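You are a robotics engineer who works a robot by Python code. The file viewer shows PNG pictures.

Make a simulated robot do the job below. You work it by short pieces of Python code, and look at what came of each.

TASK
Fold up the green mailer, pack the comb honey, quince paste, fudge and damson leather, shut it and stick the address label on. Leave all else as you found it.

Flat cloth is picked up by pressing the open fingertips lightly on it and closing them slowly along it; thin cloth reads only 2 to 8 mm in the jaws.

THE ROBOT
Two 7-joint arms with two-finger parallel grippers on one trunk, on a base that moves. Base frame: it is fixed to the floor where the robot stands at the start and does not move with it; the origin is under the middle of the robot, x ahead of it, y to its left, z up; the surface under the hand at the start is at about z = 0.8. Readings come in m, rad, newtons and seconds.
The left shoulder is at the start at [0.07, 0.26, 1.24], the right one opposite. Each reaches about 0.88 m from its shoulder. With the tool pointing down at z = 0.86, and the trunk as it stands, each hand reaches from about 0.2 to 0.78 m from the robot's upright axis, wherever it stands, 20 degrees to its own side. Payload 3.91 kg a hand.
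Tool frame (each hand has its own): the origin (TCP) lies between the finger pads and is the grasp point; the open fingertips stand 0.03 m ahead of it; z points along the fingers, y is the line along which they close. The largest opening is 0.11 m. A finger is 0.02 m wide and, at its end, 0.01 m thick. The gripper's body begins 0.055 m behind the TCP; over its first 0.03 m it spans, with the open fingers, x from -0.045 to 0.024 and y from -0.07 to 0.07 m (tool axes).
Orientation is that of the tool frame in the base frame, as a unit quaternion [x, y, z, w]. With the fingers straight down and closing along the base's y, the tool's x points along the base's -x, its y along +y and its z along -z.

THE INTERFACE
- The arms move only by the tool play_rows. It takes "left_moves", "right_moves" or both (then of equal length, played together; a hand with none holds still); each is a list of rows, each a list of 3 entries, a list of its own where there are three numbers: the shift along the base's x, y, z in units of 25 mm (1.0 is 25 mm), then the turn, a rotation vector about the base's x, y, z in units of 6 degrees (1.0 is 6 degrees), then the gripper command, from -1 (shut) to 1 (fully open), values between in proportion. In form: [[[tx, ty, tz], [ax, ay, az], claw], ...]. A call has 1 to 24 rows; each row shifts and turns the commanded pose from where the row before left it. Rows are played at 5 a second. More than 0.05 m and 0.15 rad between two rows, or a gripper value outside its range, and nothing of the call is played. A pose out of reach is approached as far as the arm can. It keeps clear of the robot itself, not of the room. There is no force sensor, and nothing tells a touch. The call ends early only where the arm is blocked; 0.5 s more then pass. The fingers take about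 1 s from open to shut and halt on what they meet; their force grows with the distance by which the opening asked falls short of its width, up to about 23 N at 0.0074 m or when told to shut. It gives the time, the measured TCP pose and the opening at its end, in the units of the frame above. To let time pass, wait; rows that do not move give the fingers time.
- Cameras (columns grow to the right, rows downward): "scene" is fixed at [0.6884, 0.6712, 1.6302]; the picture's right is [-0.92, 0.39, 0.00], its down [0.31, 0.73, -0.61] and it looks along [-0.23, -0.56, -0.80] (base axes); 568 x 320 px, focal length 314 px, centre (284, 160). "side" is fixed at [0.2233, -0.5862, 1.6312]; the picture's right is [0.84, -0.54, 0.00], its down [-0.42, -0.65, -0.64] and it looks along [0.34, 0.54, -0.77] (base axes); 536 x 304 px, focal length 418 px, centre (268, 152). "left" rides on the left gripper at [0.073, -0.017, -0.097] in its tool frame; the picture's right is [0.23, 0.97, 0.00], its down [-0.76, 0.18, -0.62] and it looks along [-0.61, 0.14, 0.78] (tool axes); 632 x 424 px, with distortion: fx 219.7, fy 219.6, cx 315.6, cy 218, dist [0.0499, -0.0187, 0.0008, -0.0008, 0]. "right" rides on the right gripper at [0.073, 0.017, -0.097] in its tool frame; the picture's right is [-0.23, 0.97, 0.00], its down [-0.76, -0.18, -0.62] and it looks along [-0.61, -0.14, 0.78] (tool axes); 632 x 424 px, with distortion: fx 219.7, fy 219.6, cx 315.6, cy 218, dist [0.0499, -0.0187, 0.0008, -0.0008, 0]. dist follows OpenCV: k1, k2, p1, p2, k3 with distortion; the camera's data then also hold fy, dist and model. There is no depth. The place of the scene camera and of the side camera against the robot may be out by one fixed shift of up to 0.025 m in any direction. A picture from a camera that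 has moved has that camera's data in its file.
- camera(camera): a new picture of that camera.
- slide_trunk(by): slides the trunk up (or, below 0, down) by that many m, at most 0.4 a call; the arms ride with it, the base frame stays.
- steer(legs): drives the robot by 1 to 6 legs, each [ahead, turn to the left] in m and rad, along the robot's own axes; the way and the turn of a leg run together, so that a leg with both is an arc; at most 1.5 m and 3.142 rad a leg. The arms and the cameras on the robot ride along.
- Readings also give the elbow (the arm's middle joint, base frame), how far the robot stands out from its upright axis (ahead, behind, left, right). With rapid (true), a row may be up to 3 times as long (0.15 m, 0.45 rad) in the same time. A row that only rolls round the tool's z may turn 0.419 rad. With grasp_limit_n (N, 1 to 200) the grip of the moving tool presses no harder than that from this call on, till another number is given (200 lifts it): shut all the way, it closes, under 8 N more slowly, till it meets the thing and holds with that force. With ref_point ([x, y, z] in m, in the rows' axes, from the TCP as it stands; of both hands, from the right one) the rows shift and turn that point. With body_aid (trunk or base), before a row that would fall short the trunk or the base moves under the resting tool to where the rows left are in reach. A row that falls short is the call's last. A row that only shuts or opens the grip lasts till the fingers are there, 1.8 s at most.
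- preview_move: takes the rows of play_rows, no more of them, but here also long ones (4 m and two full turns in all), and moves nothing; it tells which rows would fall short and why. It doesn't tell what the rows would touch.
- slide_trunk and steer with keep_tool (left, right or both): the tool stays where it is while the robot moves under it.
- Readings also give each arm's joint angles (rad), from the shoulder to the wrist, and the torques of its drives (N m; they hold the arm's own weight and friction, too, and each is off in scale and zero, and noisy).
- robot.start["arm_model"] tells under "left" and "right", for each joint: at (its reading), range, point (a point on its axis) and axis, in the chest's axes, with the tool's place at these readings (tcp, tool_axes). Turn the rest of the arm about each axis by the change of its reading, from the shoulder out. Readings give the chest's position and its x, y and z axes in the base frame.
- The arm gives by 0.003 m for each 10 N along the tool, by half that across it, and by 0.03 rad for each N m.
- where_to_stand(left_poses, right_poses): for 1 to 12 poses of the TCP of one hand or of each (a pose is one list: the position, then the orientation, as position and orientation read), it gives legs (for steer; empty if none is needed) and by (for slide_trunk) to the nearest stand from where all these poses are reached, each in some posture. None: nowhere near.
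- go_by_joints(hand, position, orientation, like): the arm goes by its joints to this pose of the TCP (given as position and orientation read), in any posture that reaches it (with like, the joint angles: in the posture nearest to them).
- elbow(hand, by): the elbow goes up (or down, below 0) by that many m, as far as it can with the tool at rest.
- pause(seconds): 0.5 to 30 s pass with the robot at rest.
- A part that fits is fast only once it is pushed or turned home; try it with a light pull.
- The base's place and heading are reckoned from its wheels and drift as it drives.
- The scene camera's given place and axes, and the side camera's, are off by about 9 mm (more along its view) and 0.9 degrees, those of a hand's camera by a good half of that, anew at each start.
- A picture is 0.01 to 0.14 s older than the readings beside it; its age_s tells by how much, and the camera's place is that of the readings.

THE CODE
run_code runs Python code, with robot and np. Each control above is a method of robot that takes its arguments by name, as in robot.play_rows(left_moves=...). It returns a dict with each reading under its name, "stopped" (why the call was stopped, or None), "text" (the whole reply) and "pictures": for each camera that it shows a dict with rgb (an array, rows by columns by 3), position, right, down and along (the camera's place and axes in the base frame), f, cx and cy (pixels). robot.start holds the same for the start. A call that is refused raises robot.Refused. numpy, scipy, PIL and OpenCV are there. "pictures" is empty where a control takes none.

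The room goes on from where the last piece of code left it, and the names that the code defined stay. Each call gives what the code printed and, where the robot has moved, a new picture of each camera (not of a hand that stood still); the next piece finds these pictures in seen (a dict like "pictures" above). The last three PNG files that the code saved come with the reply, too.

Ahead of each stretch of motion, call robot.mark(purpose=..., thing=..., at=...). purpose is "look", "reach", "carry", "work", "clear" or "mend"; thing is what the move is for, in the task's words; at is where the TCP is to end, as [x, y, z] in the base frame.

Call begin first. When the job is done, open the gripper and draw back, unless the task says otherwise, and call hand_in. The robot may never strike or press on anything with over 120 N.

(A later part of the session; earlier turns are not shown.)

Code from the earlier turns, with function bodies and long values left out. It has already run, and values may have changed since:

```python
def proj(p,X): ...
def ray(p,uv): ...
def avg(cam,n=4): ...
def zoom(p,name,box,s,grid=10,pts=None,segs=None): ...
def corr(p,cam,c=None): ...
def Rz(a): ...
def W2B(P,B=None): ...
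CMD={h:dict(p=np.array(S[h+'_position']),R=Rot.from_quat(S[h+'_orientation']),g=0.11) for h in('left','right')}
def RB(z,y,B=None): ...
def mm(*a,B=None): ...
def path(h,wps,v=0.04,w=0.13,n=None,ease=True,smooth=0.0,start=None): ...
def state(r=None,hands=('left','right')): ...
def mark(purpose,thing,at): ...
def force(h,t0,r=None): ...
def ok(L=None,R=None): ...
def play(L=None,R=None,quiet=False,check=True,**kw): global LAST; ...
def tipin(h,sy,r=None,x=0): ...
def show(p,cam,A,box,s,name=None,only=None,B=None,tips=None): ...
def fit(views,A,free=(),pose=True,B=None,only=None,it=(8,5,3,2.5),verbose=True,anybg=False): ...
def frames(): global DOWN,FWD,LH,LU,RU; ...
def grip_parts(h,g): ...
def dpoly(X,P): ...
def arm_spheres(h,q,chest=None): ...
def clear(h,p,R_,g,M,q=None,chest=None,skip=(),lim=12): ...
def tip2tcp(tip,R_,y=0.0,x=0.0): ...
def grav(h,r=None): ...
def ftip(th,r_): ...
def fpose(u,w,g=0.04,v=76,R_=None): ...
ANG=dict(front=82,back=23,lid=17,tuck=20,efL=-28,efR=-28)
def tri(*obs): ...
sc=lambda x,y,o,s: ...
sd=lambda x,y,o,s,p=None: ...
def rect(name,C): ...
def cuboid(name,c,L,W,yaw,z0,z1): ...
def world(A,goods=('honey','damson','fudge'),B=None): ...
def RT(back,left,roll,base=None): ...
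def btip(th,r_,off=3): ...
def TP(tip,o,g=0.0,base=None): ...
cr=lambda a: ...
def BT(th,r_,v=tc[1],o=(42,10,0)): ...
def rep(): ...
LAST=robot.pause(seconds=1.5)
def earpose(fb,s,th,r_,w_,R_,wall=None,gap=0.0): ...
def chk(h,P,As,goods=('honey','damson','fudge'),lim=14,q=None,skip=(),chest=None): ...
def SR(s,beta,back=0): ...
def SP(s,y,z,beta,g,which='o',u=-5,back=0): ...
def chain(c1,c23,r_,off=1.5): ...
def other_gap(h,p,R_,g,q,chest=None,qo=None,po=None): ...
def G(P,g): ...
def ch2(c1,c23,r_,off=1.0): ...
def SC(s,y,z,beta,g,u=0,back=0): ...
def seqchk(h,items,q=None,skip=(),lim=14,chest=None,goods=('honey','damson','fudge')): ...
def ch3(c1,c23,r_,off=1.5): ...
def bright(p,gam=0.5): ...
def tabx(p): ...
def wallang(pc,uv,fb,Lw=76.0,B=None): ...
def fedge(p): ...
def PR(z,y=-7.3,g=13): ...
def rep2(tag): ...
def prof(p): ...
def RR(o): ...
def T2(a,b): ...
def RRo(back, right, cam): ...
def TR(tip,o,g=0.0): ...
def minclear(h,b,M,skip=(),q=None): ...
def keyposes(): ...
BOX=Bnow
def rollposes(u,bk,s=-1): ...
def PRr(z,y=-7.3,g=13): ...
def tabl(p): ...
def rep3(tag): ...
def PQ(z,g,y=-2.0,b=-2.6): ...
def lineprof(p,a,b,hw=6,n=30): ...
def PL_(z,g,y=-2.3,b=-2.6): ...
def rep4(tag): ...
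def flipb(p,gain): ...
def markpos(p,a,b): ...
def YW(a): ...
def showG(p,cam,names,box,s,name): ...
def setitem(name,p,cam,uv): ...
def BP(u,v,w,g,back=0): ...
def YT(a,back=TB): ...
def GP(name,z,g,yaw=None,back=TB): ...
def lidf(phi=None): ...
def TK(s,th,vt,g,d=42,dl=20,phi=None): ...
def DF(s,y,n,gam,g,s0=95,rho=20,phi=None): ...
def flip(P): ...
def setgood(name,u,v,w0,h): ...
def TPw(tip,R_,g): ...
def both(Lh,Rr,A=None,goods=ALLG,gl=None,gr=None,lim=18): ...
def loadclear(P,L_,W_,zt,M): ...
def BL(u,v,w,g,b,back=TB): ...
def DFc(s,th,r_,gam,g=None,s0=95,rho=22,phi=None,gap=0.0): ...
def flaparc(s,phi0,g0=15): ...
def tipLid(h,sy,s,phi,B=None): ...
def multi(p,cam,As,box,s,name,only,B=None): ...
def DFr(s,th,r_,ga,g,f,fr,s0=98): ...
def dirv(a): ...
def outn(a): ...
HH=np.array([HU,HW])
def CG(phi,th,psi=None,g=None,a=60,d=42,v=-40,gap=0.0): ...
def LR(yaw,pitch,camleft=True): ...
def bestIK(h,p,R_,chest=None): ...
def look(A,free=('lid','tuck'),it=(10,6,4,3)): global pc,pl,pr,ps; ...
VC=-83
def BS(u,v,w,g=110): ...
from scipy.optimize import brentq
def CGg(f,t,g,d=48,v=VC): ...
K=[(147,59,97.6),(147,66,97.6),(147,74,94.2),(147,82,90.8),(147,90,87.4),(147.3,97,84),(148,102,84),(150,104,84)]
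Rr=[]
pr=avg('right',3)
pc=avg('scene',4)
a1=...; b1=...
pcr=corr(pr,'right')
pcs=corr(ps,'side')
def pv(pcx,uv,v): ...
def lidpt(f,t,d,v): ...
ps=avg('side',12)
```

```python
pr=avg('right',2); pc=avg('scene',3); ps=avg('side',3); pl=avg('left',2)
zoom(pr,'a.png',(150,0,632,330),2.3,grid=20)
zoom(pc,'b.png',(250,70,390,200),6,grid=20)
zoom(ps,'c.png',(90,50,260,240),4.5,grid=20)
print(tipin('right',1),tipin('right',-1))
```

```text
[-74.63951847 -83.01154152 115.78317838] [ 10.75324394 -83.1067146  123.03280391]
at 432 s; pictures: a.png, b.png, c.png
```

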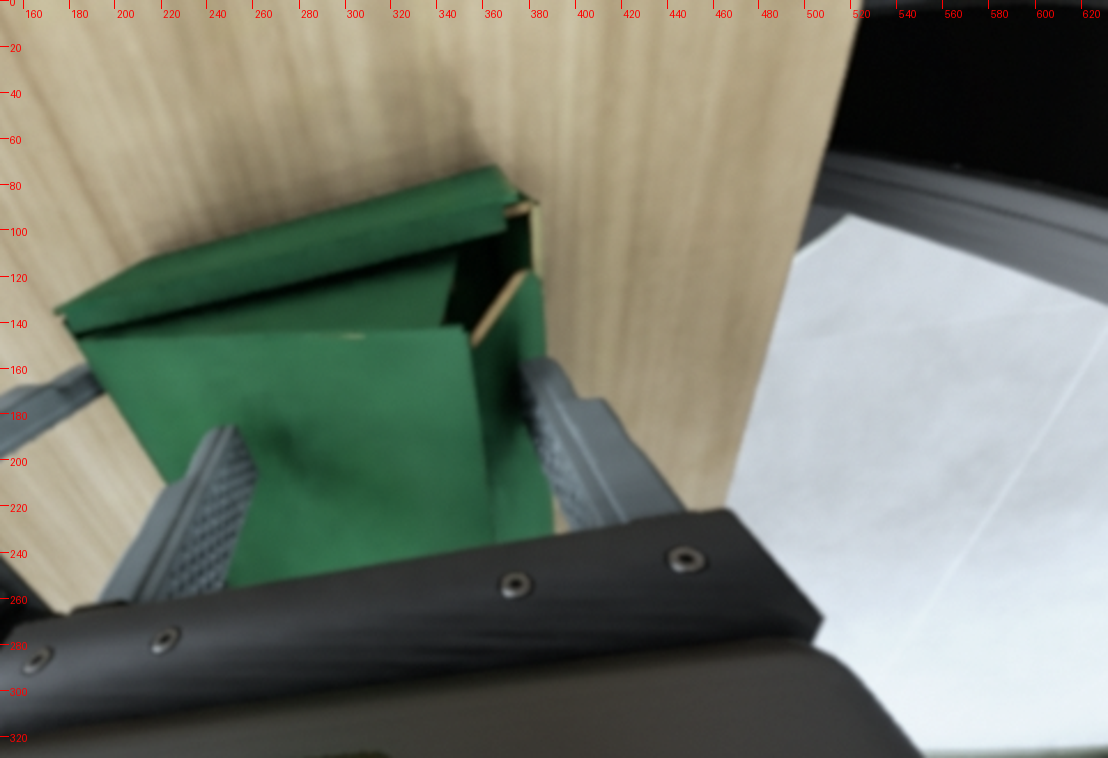

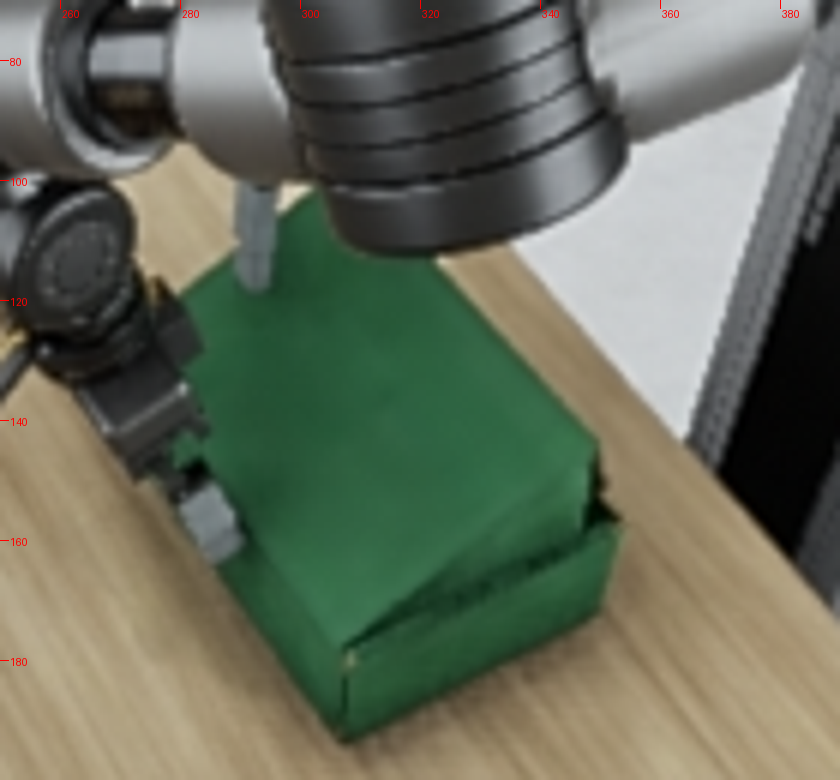

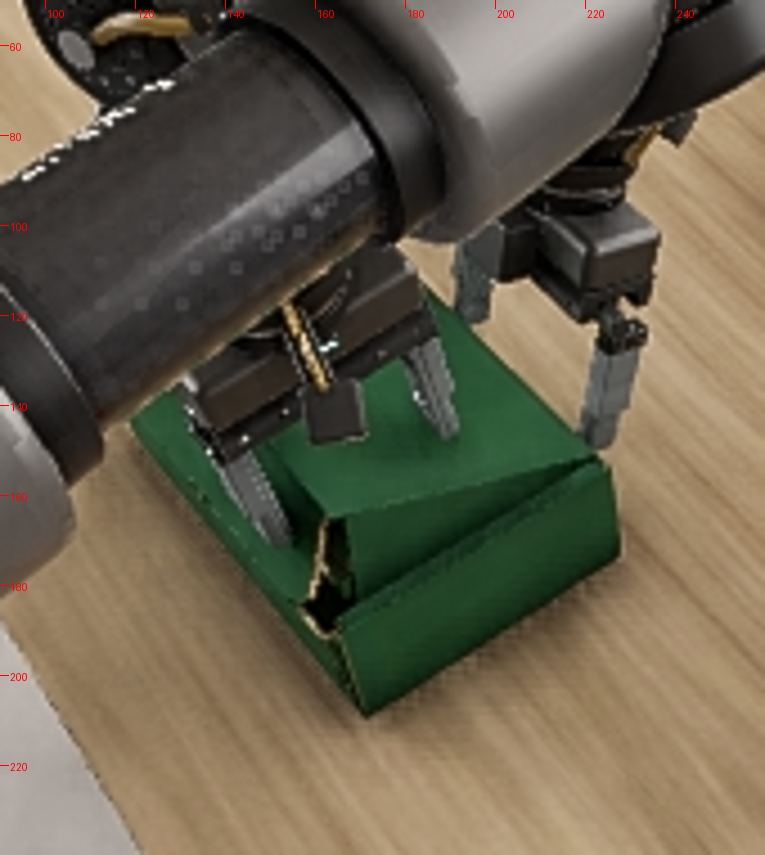

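```python
def FP(u,w,psi,g,v=VC):
    c=dirv(psi-90); tip=np.array([u,w])+c*g/2; z=-dirv(psi)
    R_=RB((z[0],0,z[1]),(-c[0],0,-c[1]))
    return (tip2tcp(mm(tip[0],v,tip[1]),R_),R_,g/1000)
def cmdtip(h,sy): 
    c=CMD[h]; return (W2B(c['p']+c['R'].apply([0,sy*c['g']/2,0.03]))*1000).round(1)
print(cmdtip('right',1),cmdtip('right',-1),CGg(150,104,84)[1])
P1=FP(-71,117.5,92,84); P2=FP(-68.8,118,88,84)
Rr=path('right',[P1],n=2,ease=False)+path('right',[P2],n=2,ease=False,start=P1)
print(ok(None,Rr))
mark('work','green mailer lid: tuck into the front wall',P2[0])
play(None,Rr)
print(tipin('right',1),tipin('right',-1))
pr=avg('right',2); pc=avg('scene',3); ps=avg('side',3)
zoom(pr,'a.png',(150,0,632,330),2.3,grid=20)
zoom(pc,'b.png',(250,70,390,200),6,grid=20)
zoom(ps,'c.png',(90,50,260,240),4.5,grid=20)
```

```text
[-71.4 -83.  112.4] [ 12.3 -83.  120. ] 95.2139938504637
every row is in reach
True
every row is in reach
t 432.9
left B [101.6 -37.   88.4] errB [-0.4 -0.2  0.7] rot [ 0.76 -0.34  0.12] w 109.8 q [ 1.5   0.12 -2.08  1.37 -1.11  0.31 -0.17] elb [0.45 0.28 1.26]
right B [-25.4 -83.3 145.9] errB [ 0.4 -0.3 -0.6] rot [-0.13 -0.12 -0.32] w 85.2 q [ 1.62 -0.18 -1.99  1.84 -1.14 -0.04  1.87] elb [ 0.44 -0.16  1.31]
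[-68.91317966 -83.10852259 117.31044924] [ 16.23978315 -83.59492506 114.52184077]
at 433 s; pictures: scene, right, side, a.png, b.png, c.png
```

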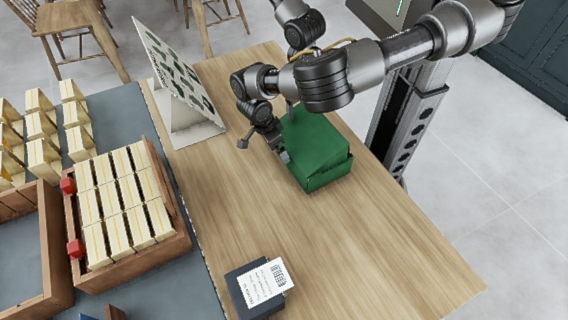

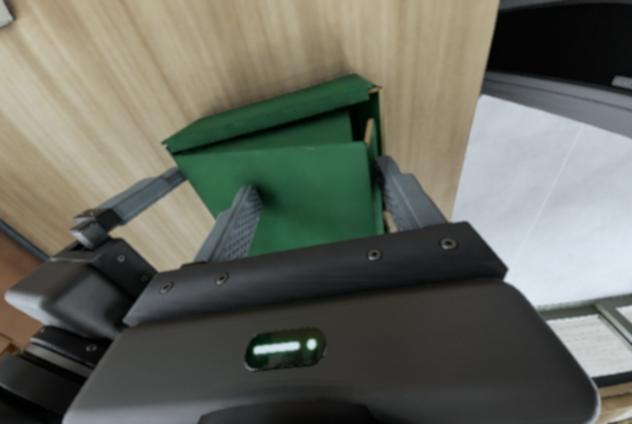

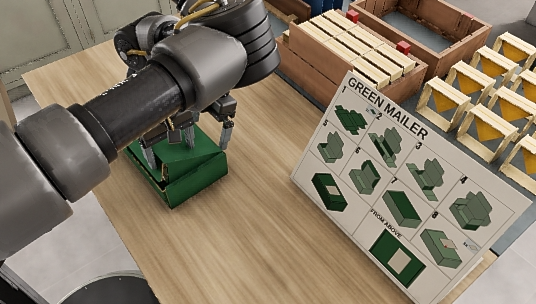

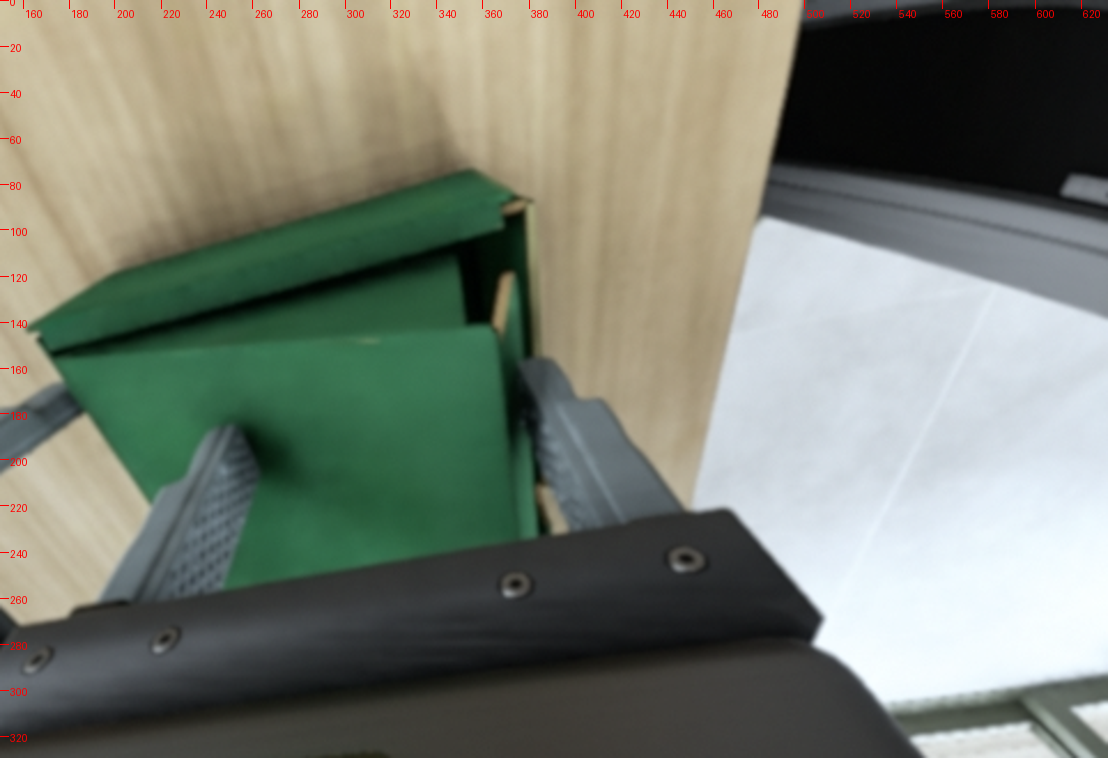

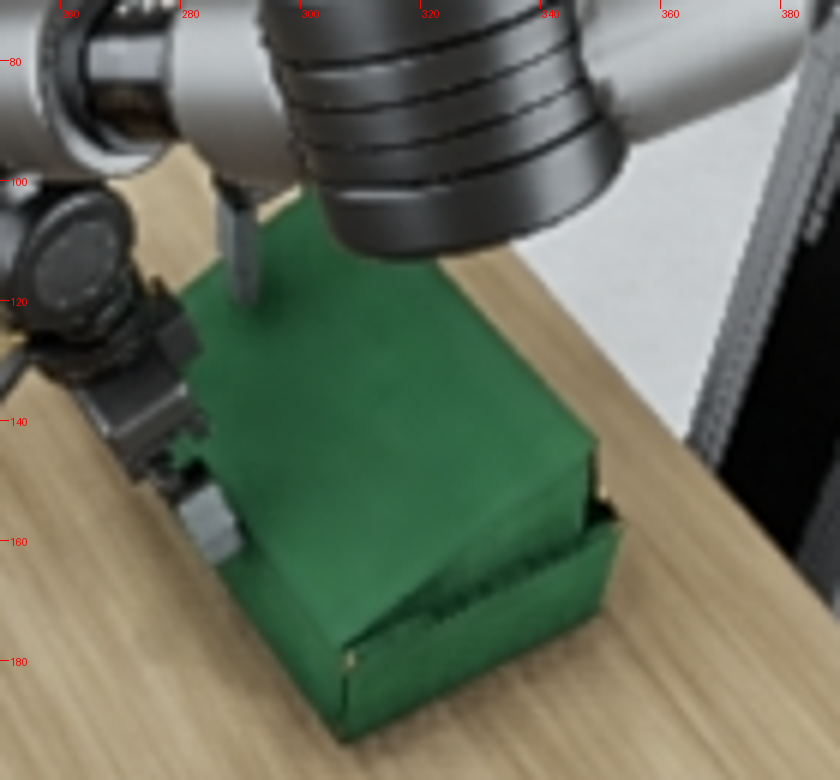

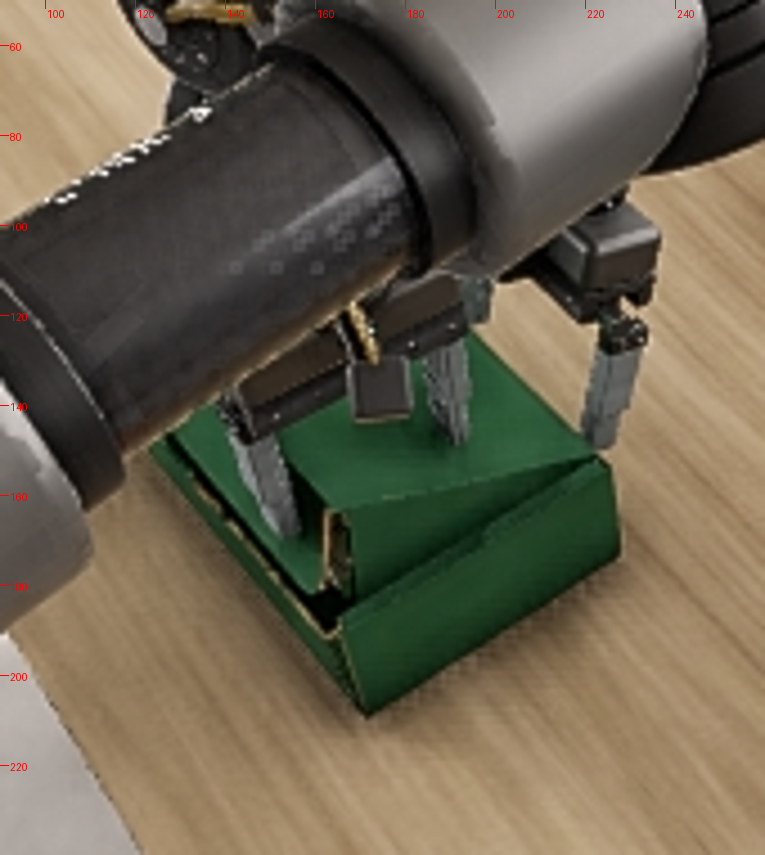

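```python
def RP(phi,psi,g,r=74,v=VC,dw=0):
    rear=HH+r*dirv(phi)+1.5*outn(phi)+np.array([0,dw]); f=rear-(g+0.6)*dirv(psi-90)
    return FP(f[0],f[1],psi,g,v)
W=[RP(157.5,89,84),RP(162,92.5,84),RP(166,93.5,95)]
for P_ in W: print((W2B(P_[0]+P_[1].apply([0,P_[2]/2,0.03]))*1000).round(1),(W2B(P_[0]+P_[1].apply([0,-P_[2]/2,0.03]))*1000).round(1))
Rr=path('right',W[:1],n=2,ease=False)+path('right',W[1:2],n=2,ease=False,start=W[0])+path('right',W[2:],n=2,ease=False,start=W[1])
mark('work','green mailer lid: press shut',W[-1][0])
play(None,Rr)
print(tipin('right',1),tipin('right',-1))
pr=avg('right',2); pc=avg('scene',3); ps=avg('side',3)
zoom(pr,'a.png',(150,0,632,330),2.3,grid=20)
zoom(pc,'b.png',(250,70,390,200),6,grid=20)
zoom(ps,'c.png',(90,50,260,240),4.5,grid=20)
```

```text
[-71.4 -83.  109.8] [ 12.6 -83.  108.3]
[-73.4 -83.   99.2] [ 10.5 -83.  102.9]
[-85.9 -83.   92.1] [  9.  -83.   97.9]
every row is in reach
t 434.5
left B [100.9 -37.   88.6] errB [-1.1 -0.2  0.9] rot [ 0.76 -0.11  0.01] w 109.8 q [ 1.5   0.12 -2.08  1.37 -1.11  0.32 -0.18] elb [0.44 0.28 1.26]
right B [-37.5 -83.3 126. ] errB [ 2.8 -0.3  1. ] rot [ 0.19 -1.22 -0.4 ] w 95.7 q [ 1.58 -0.22 -2.04  1.91 -1.15 -0.22  1.98] elb [ 0.43 -0.15  1.3 ]
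[-82.67611495 -82.87862053  92.16211148] [ 12.69649284 -83.55948857 100.04196566]
at 434 s; pictures: scene, right, side, a.png, b.png, c.png
```

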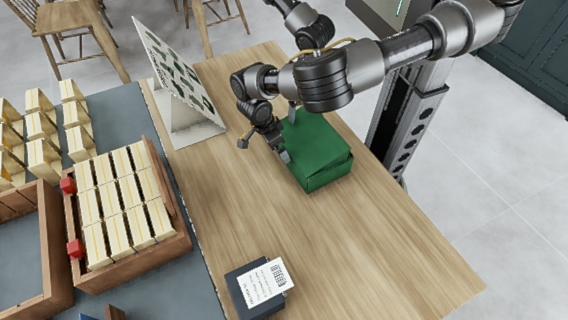

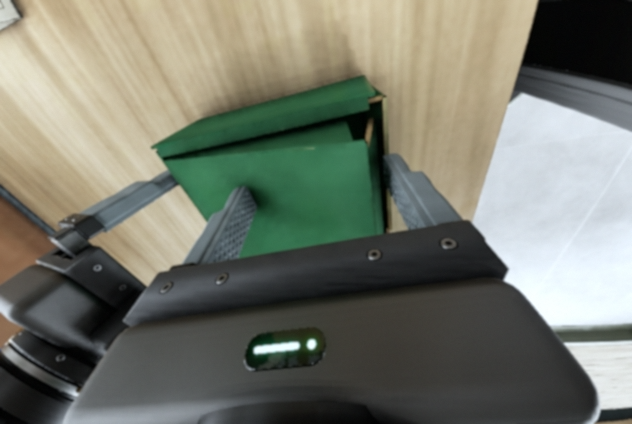

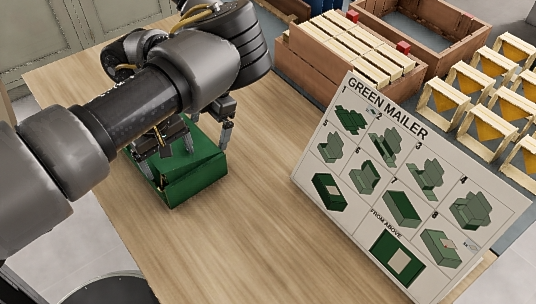

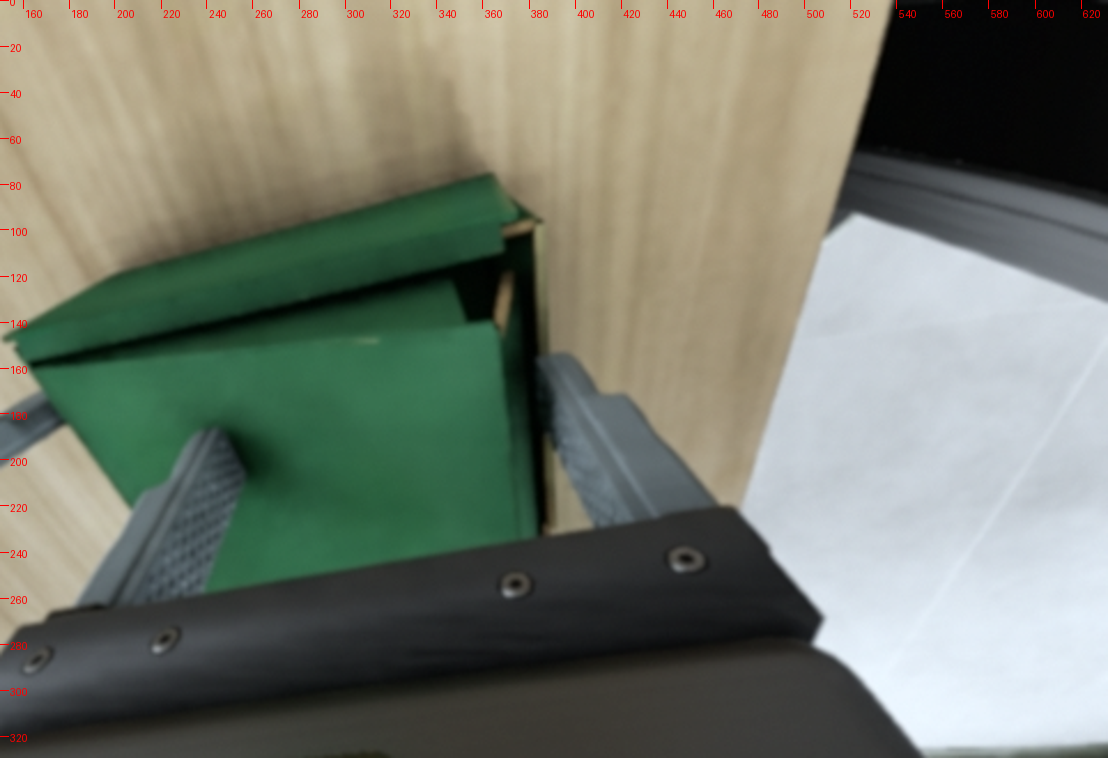

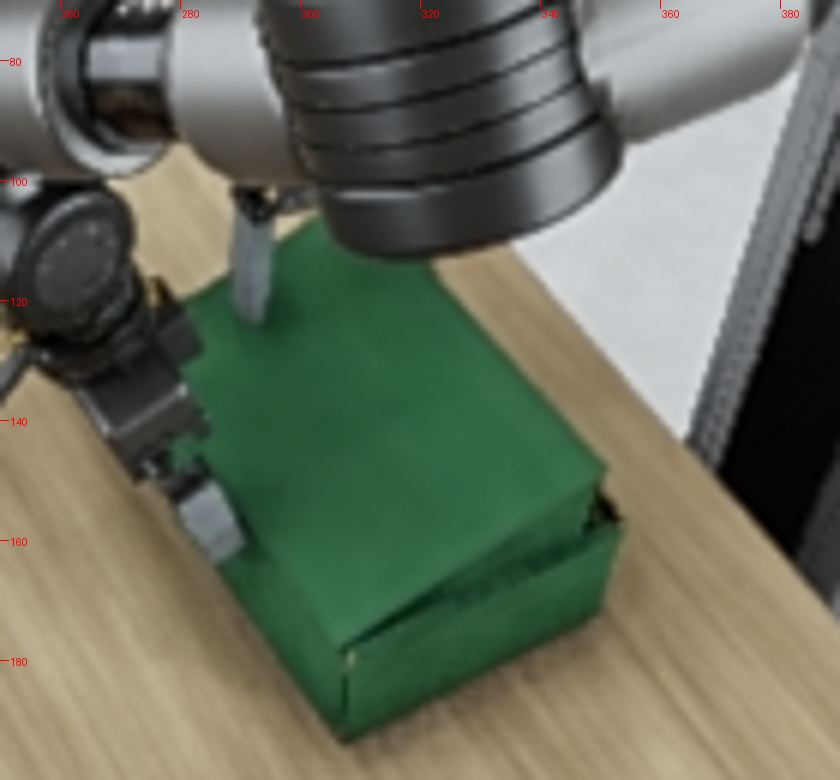

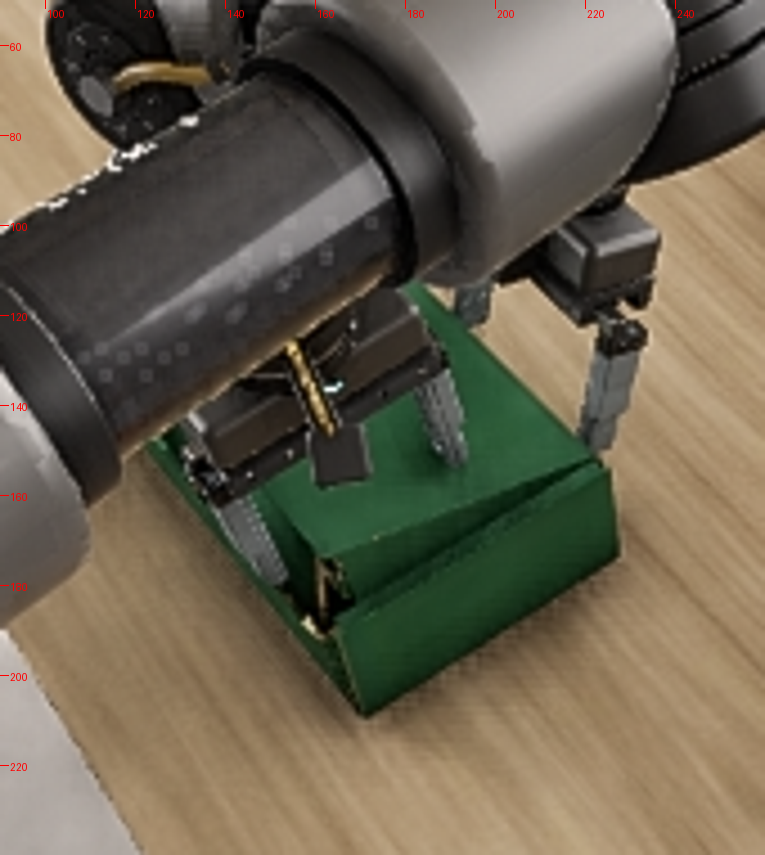

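```python
W=[RP(172,91,95,r=75),RP(177,87.5,95,r=75)]
for P_ in W: print((W2B(P_[0]+P_[1].apply([0,P_[2]/2,0.03]))*1000).round(1),(W2B(P_[0]+P_[1].apply([0,-P_[2]/2,0.03]))*1000).round(1))
Rr=path('right',W[:1],n=2,ease=False)+path('right',W[1:2],n=2,ease=False,start=W[0])
mark('work','green mailer lid: press shut',W[-1][0])
play(None,Rr)
print(tipin('right',1),tipin('right',-1))
pr=avg('right',2); pc=avg('scene',3); ps=avg('side',3)
zoom(pr,'a.png',(130,0,632,330),2.3,grid=20)
zoom(pc,'b.png',(250,70,390,200),6,grid=20)
zoom(ps,'c.png',(90,50,260,240),4.5,grid=20)
```

```text
[-88.6 -83.   88.9] [  6.3 -83.   90.5]
[-89.3 -83.   88.2] [  5.6 -83.   84. ]
every row is in reach
t 435.7
left B [101.1 -36.8  88.6] errB [-0.9 -0.   0.9] rot [ 0.85 -0.11 -0.12] w 109.8 q [ 1.5   0.12 -2.08  1.37 -1.11  0.32 -0.18] elb [0.45 0.28 1.26]
right B [-40.9 -82.  117.3] errB [-0.4  1.   1.2] rot [-0.14 -0.95 -0.16] w 95.6 q [ 1.57 -0.2  -2.05  1.84 -1.11 -0.1   1.88] elb [ 0.44 -0.16  1.29]
[-89.51955331 -81.97167154  88.60589906] [  6.04496887 -82.24754653  86.01630569]
at 436 s; pictures: scene, right, side, a.png, b.png, c.png
```

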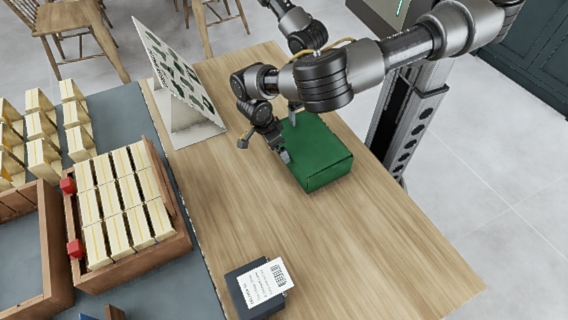

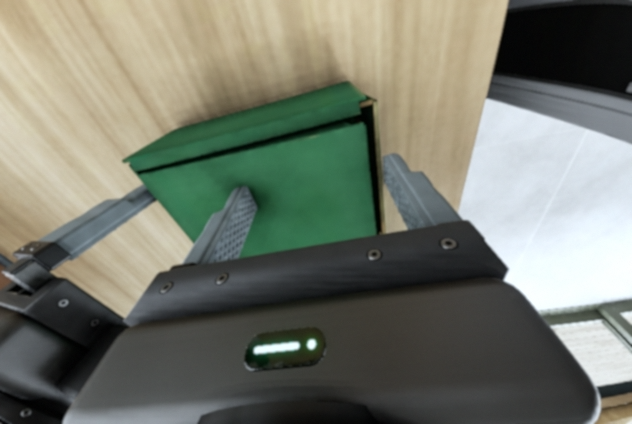

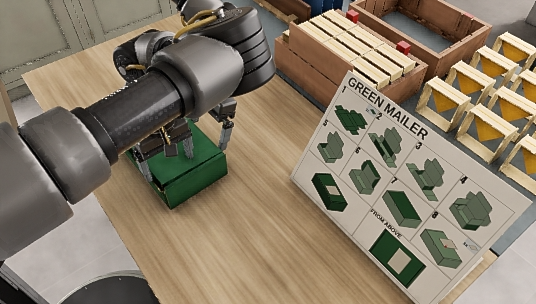

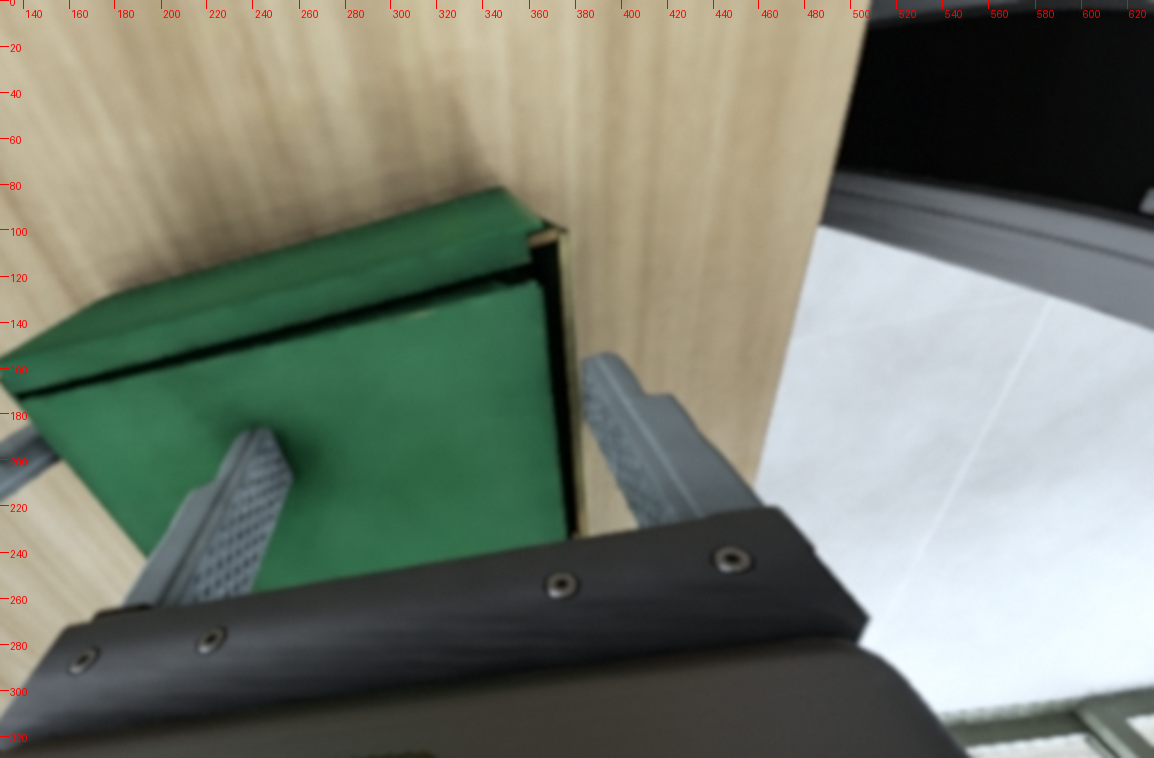

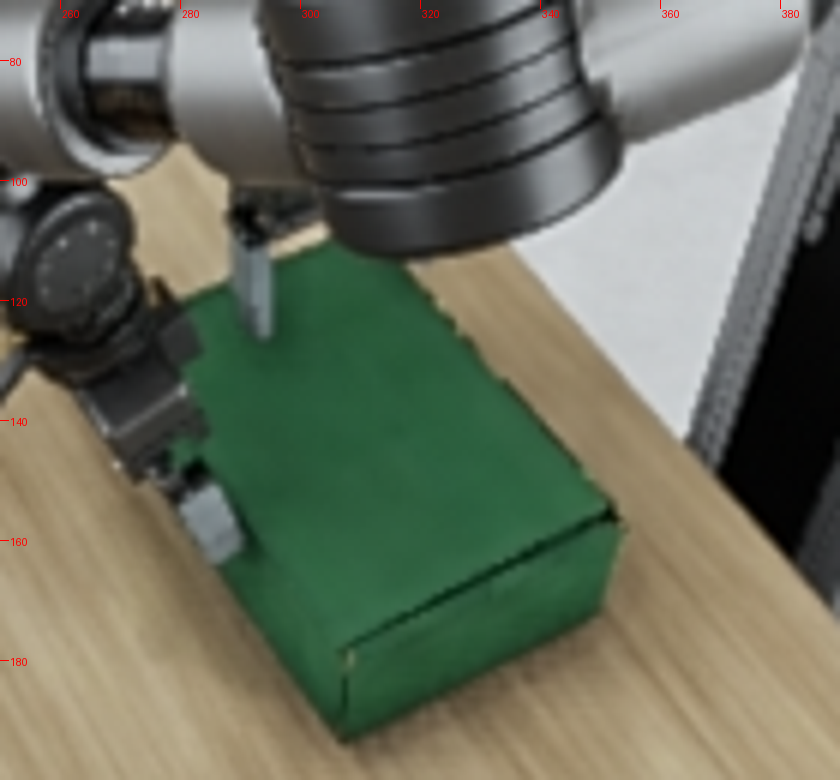

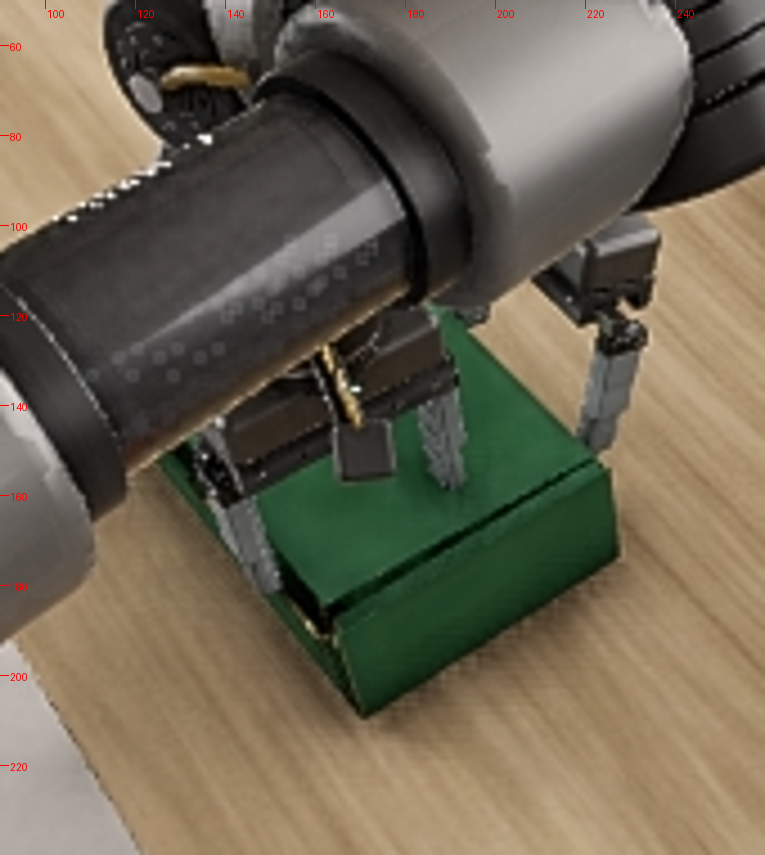

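```python
W=[RP(182,84.5,95,r=75.5)]
for P_ in W: print((W2B(P_[0]+P_[1].apply([0,P_[2]/2,0.03]))*1000).round(1),(W2B(P_[0]+P_[1].apply([0,-P_[2]/2,0.03]))*1000).round(1))
Rr=path('right',W[:1],n=3,ease=False)
t0R=np.array(LAST['right_joint torques'])
mark('work','green mailer lid: press shut',W[-1][0])
play(None,Rr)
print(tipin('right',1),tipin('right',-1),force('right',t0R))
pr=avg('right',2); pc=avg('scene',3); ps=avg('side',3)
zoom(pr,'a.png',(110,0,632,330),2.3,grid=20)
zoom(pc,'b.png',(250,70,390,200),6,grid=20)
zoom(ps,'c.png',(90,50,260,240),4.5,grid=20)
```

```text
[-89.7 -83.   86.6] [  4.9 -83.   77.5]
every row is in reach
t 436.6
left B [101.  -37.1  88.7] errB [-1.1 -0.3  1. ] rot [ 0.85 -0.11 -0.12] w 109.8 q [ 1.5   0.12 -2.08  1.37 -1.11  0.32 -0.18] elb [0.45 0.28 1.26]
right B [-39.1 -82.9 112.8] errB [0.4 0.1 0.9] rot [-0.31 -1.18 -0.47] w 95.2 q [ 1.55 -0.19 -2.05  1.79 -1.1  -0.04  1.84] elb [ 0.44 -0.16  1.28]
[-88.84407267 -82.60678852  86.47192432] [  6.08175904 -83.43258816  79.29944018] (array([ 0. ,  0.5, -1.5]), array([ 0.51,  0.3 ,  0.06,  0.3 ,  0.19, -0.16,  0.08]))
at 437 s; pictures: scene, right, side, a.png, b.png, c.png
```

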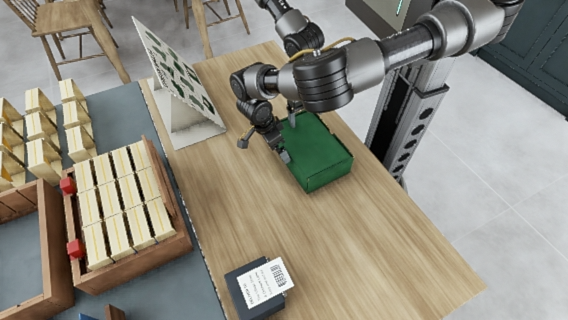

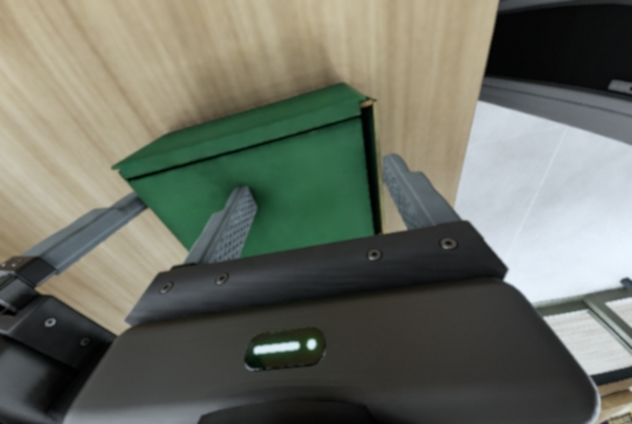

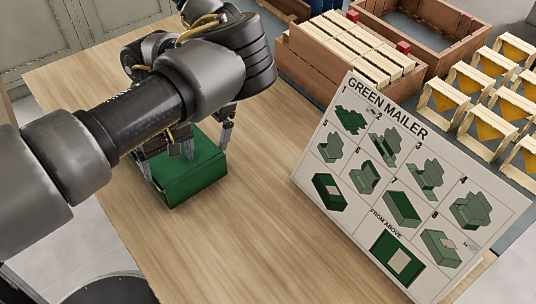

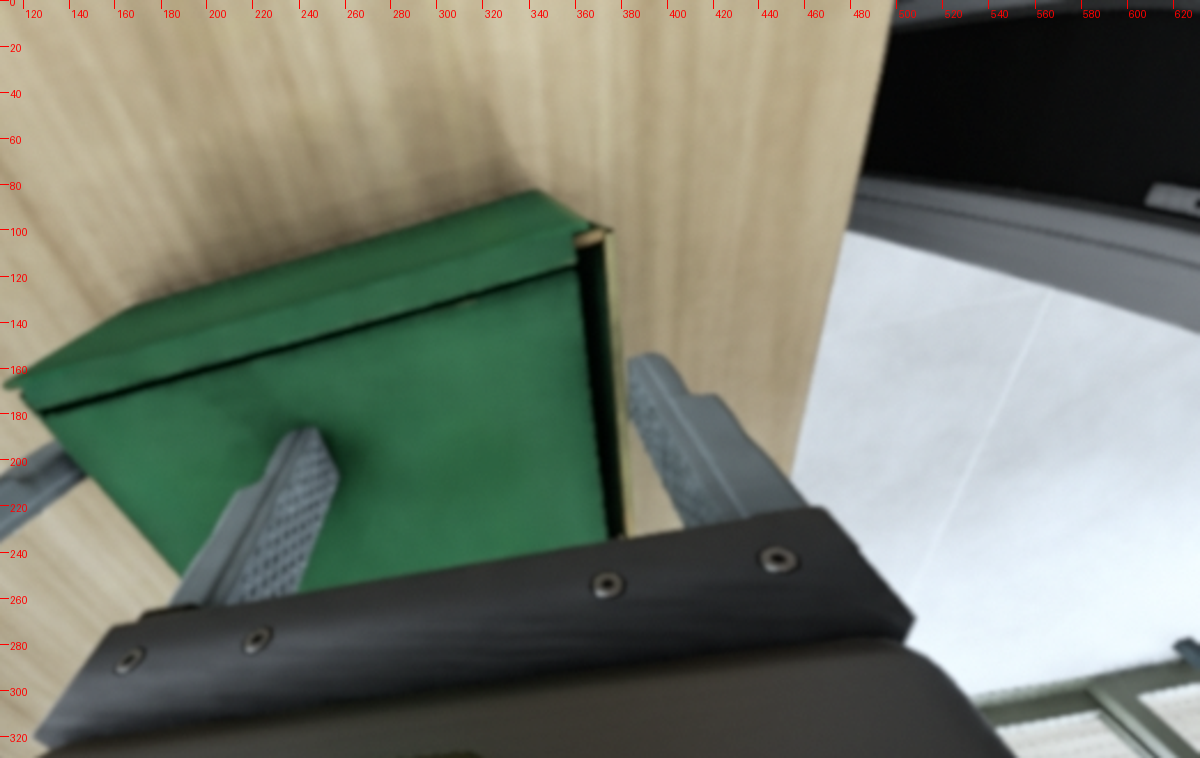

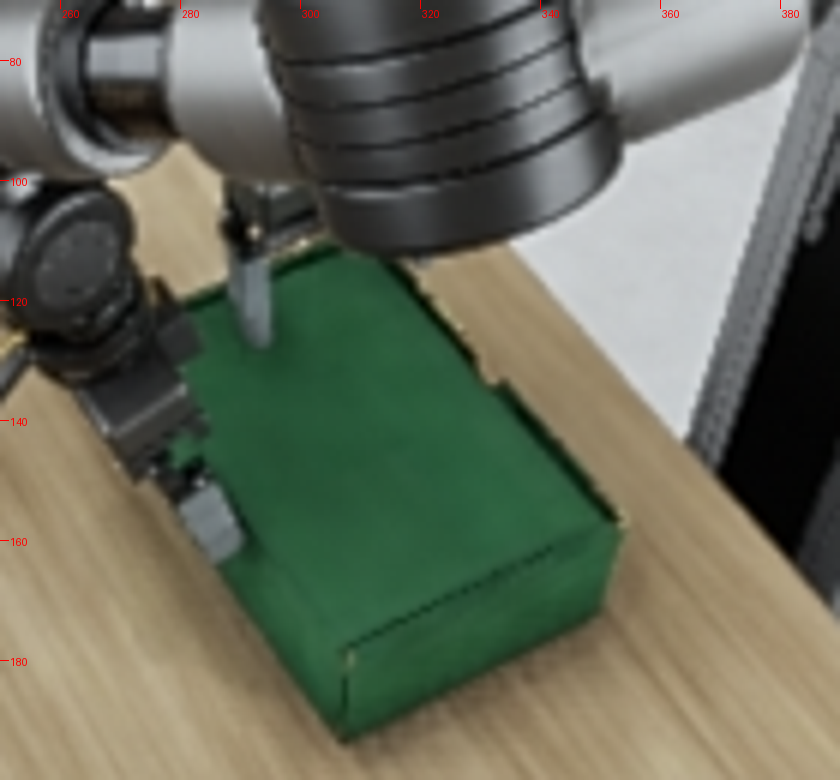

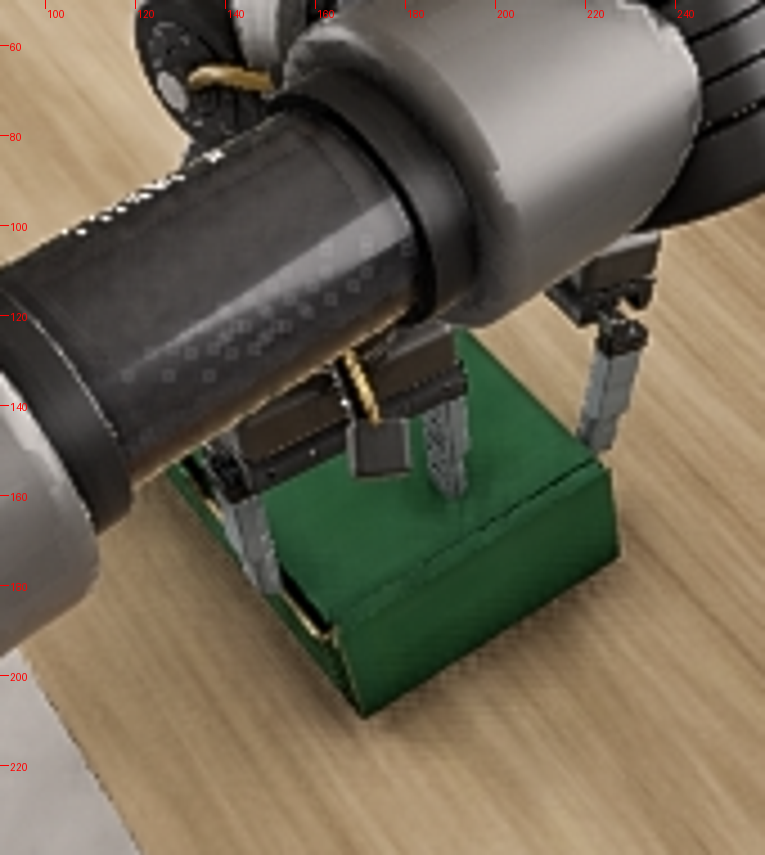

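```python
pc=avg('scene',6); ps=avg('side',6)
zoom(pc,'a.png',(210,240,310,320),10,grid=10)
zoom(ps,'b.png',(340,170,510,304),6.5,grid=20)
import os; print([f for f in os.listdir('.') if f.endswith('.png')])
```

```text
['a.png', 'c.png', 'b.png']
at 437 s; pictures: a.png, b.png
```

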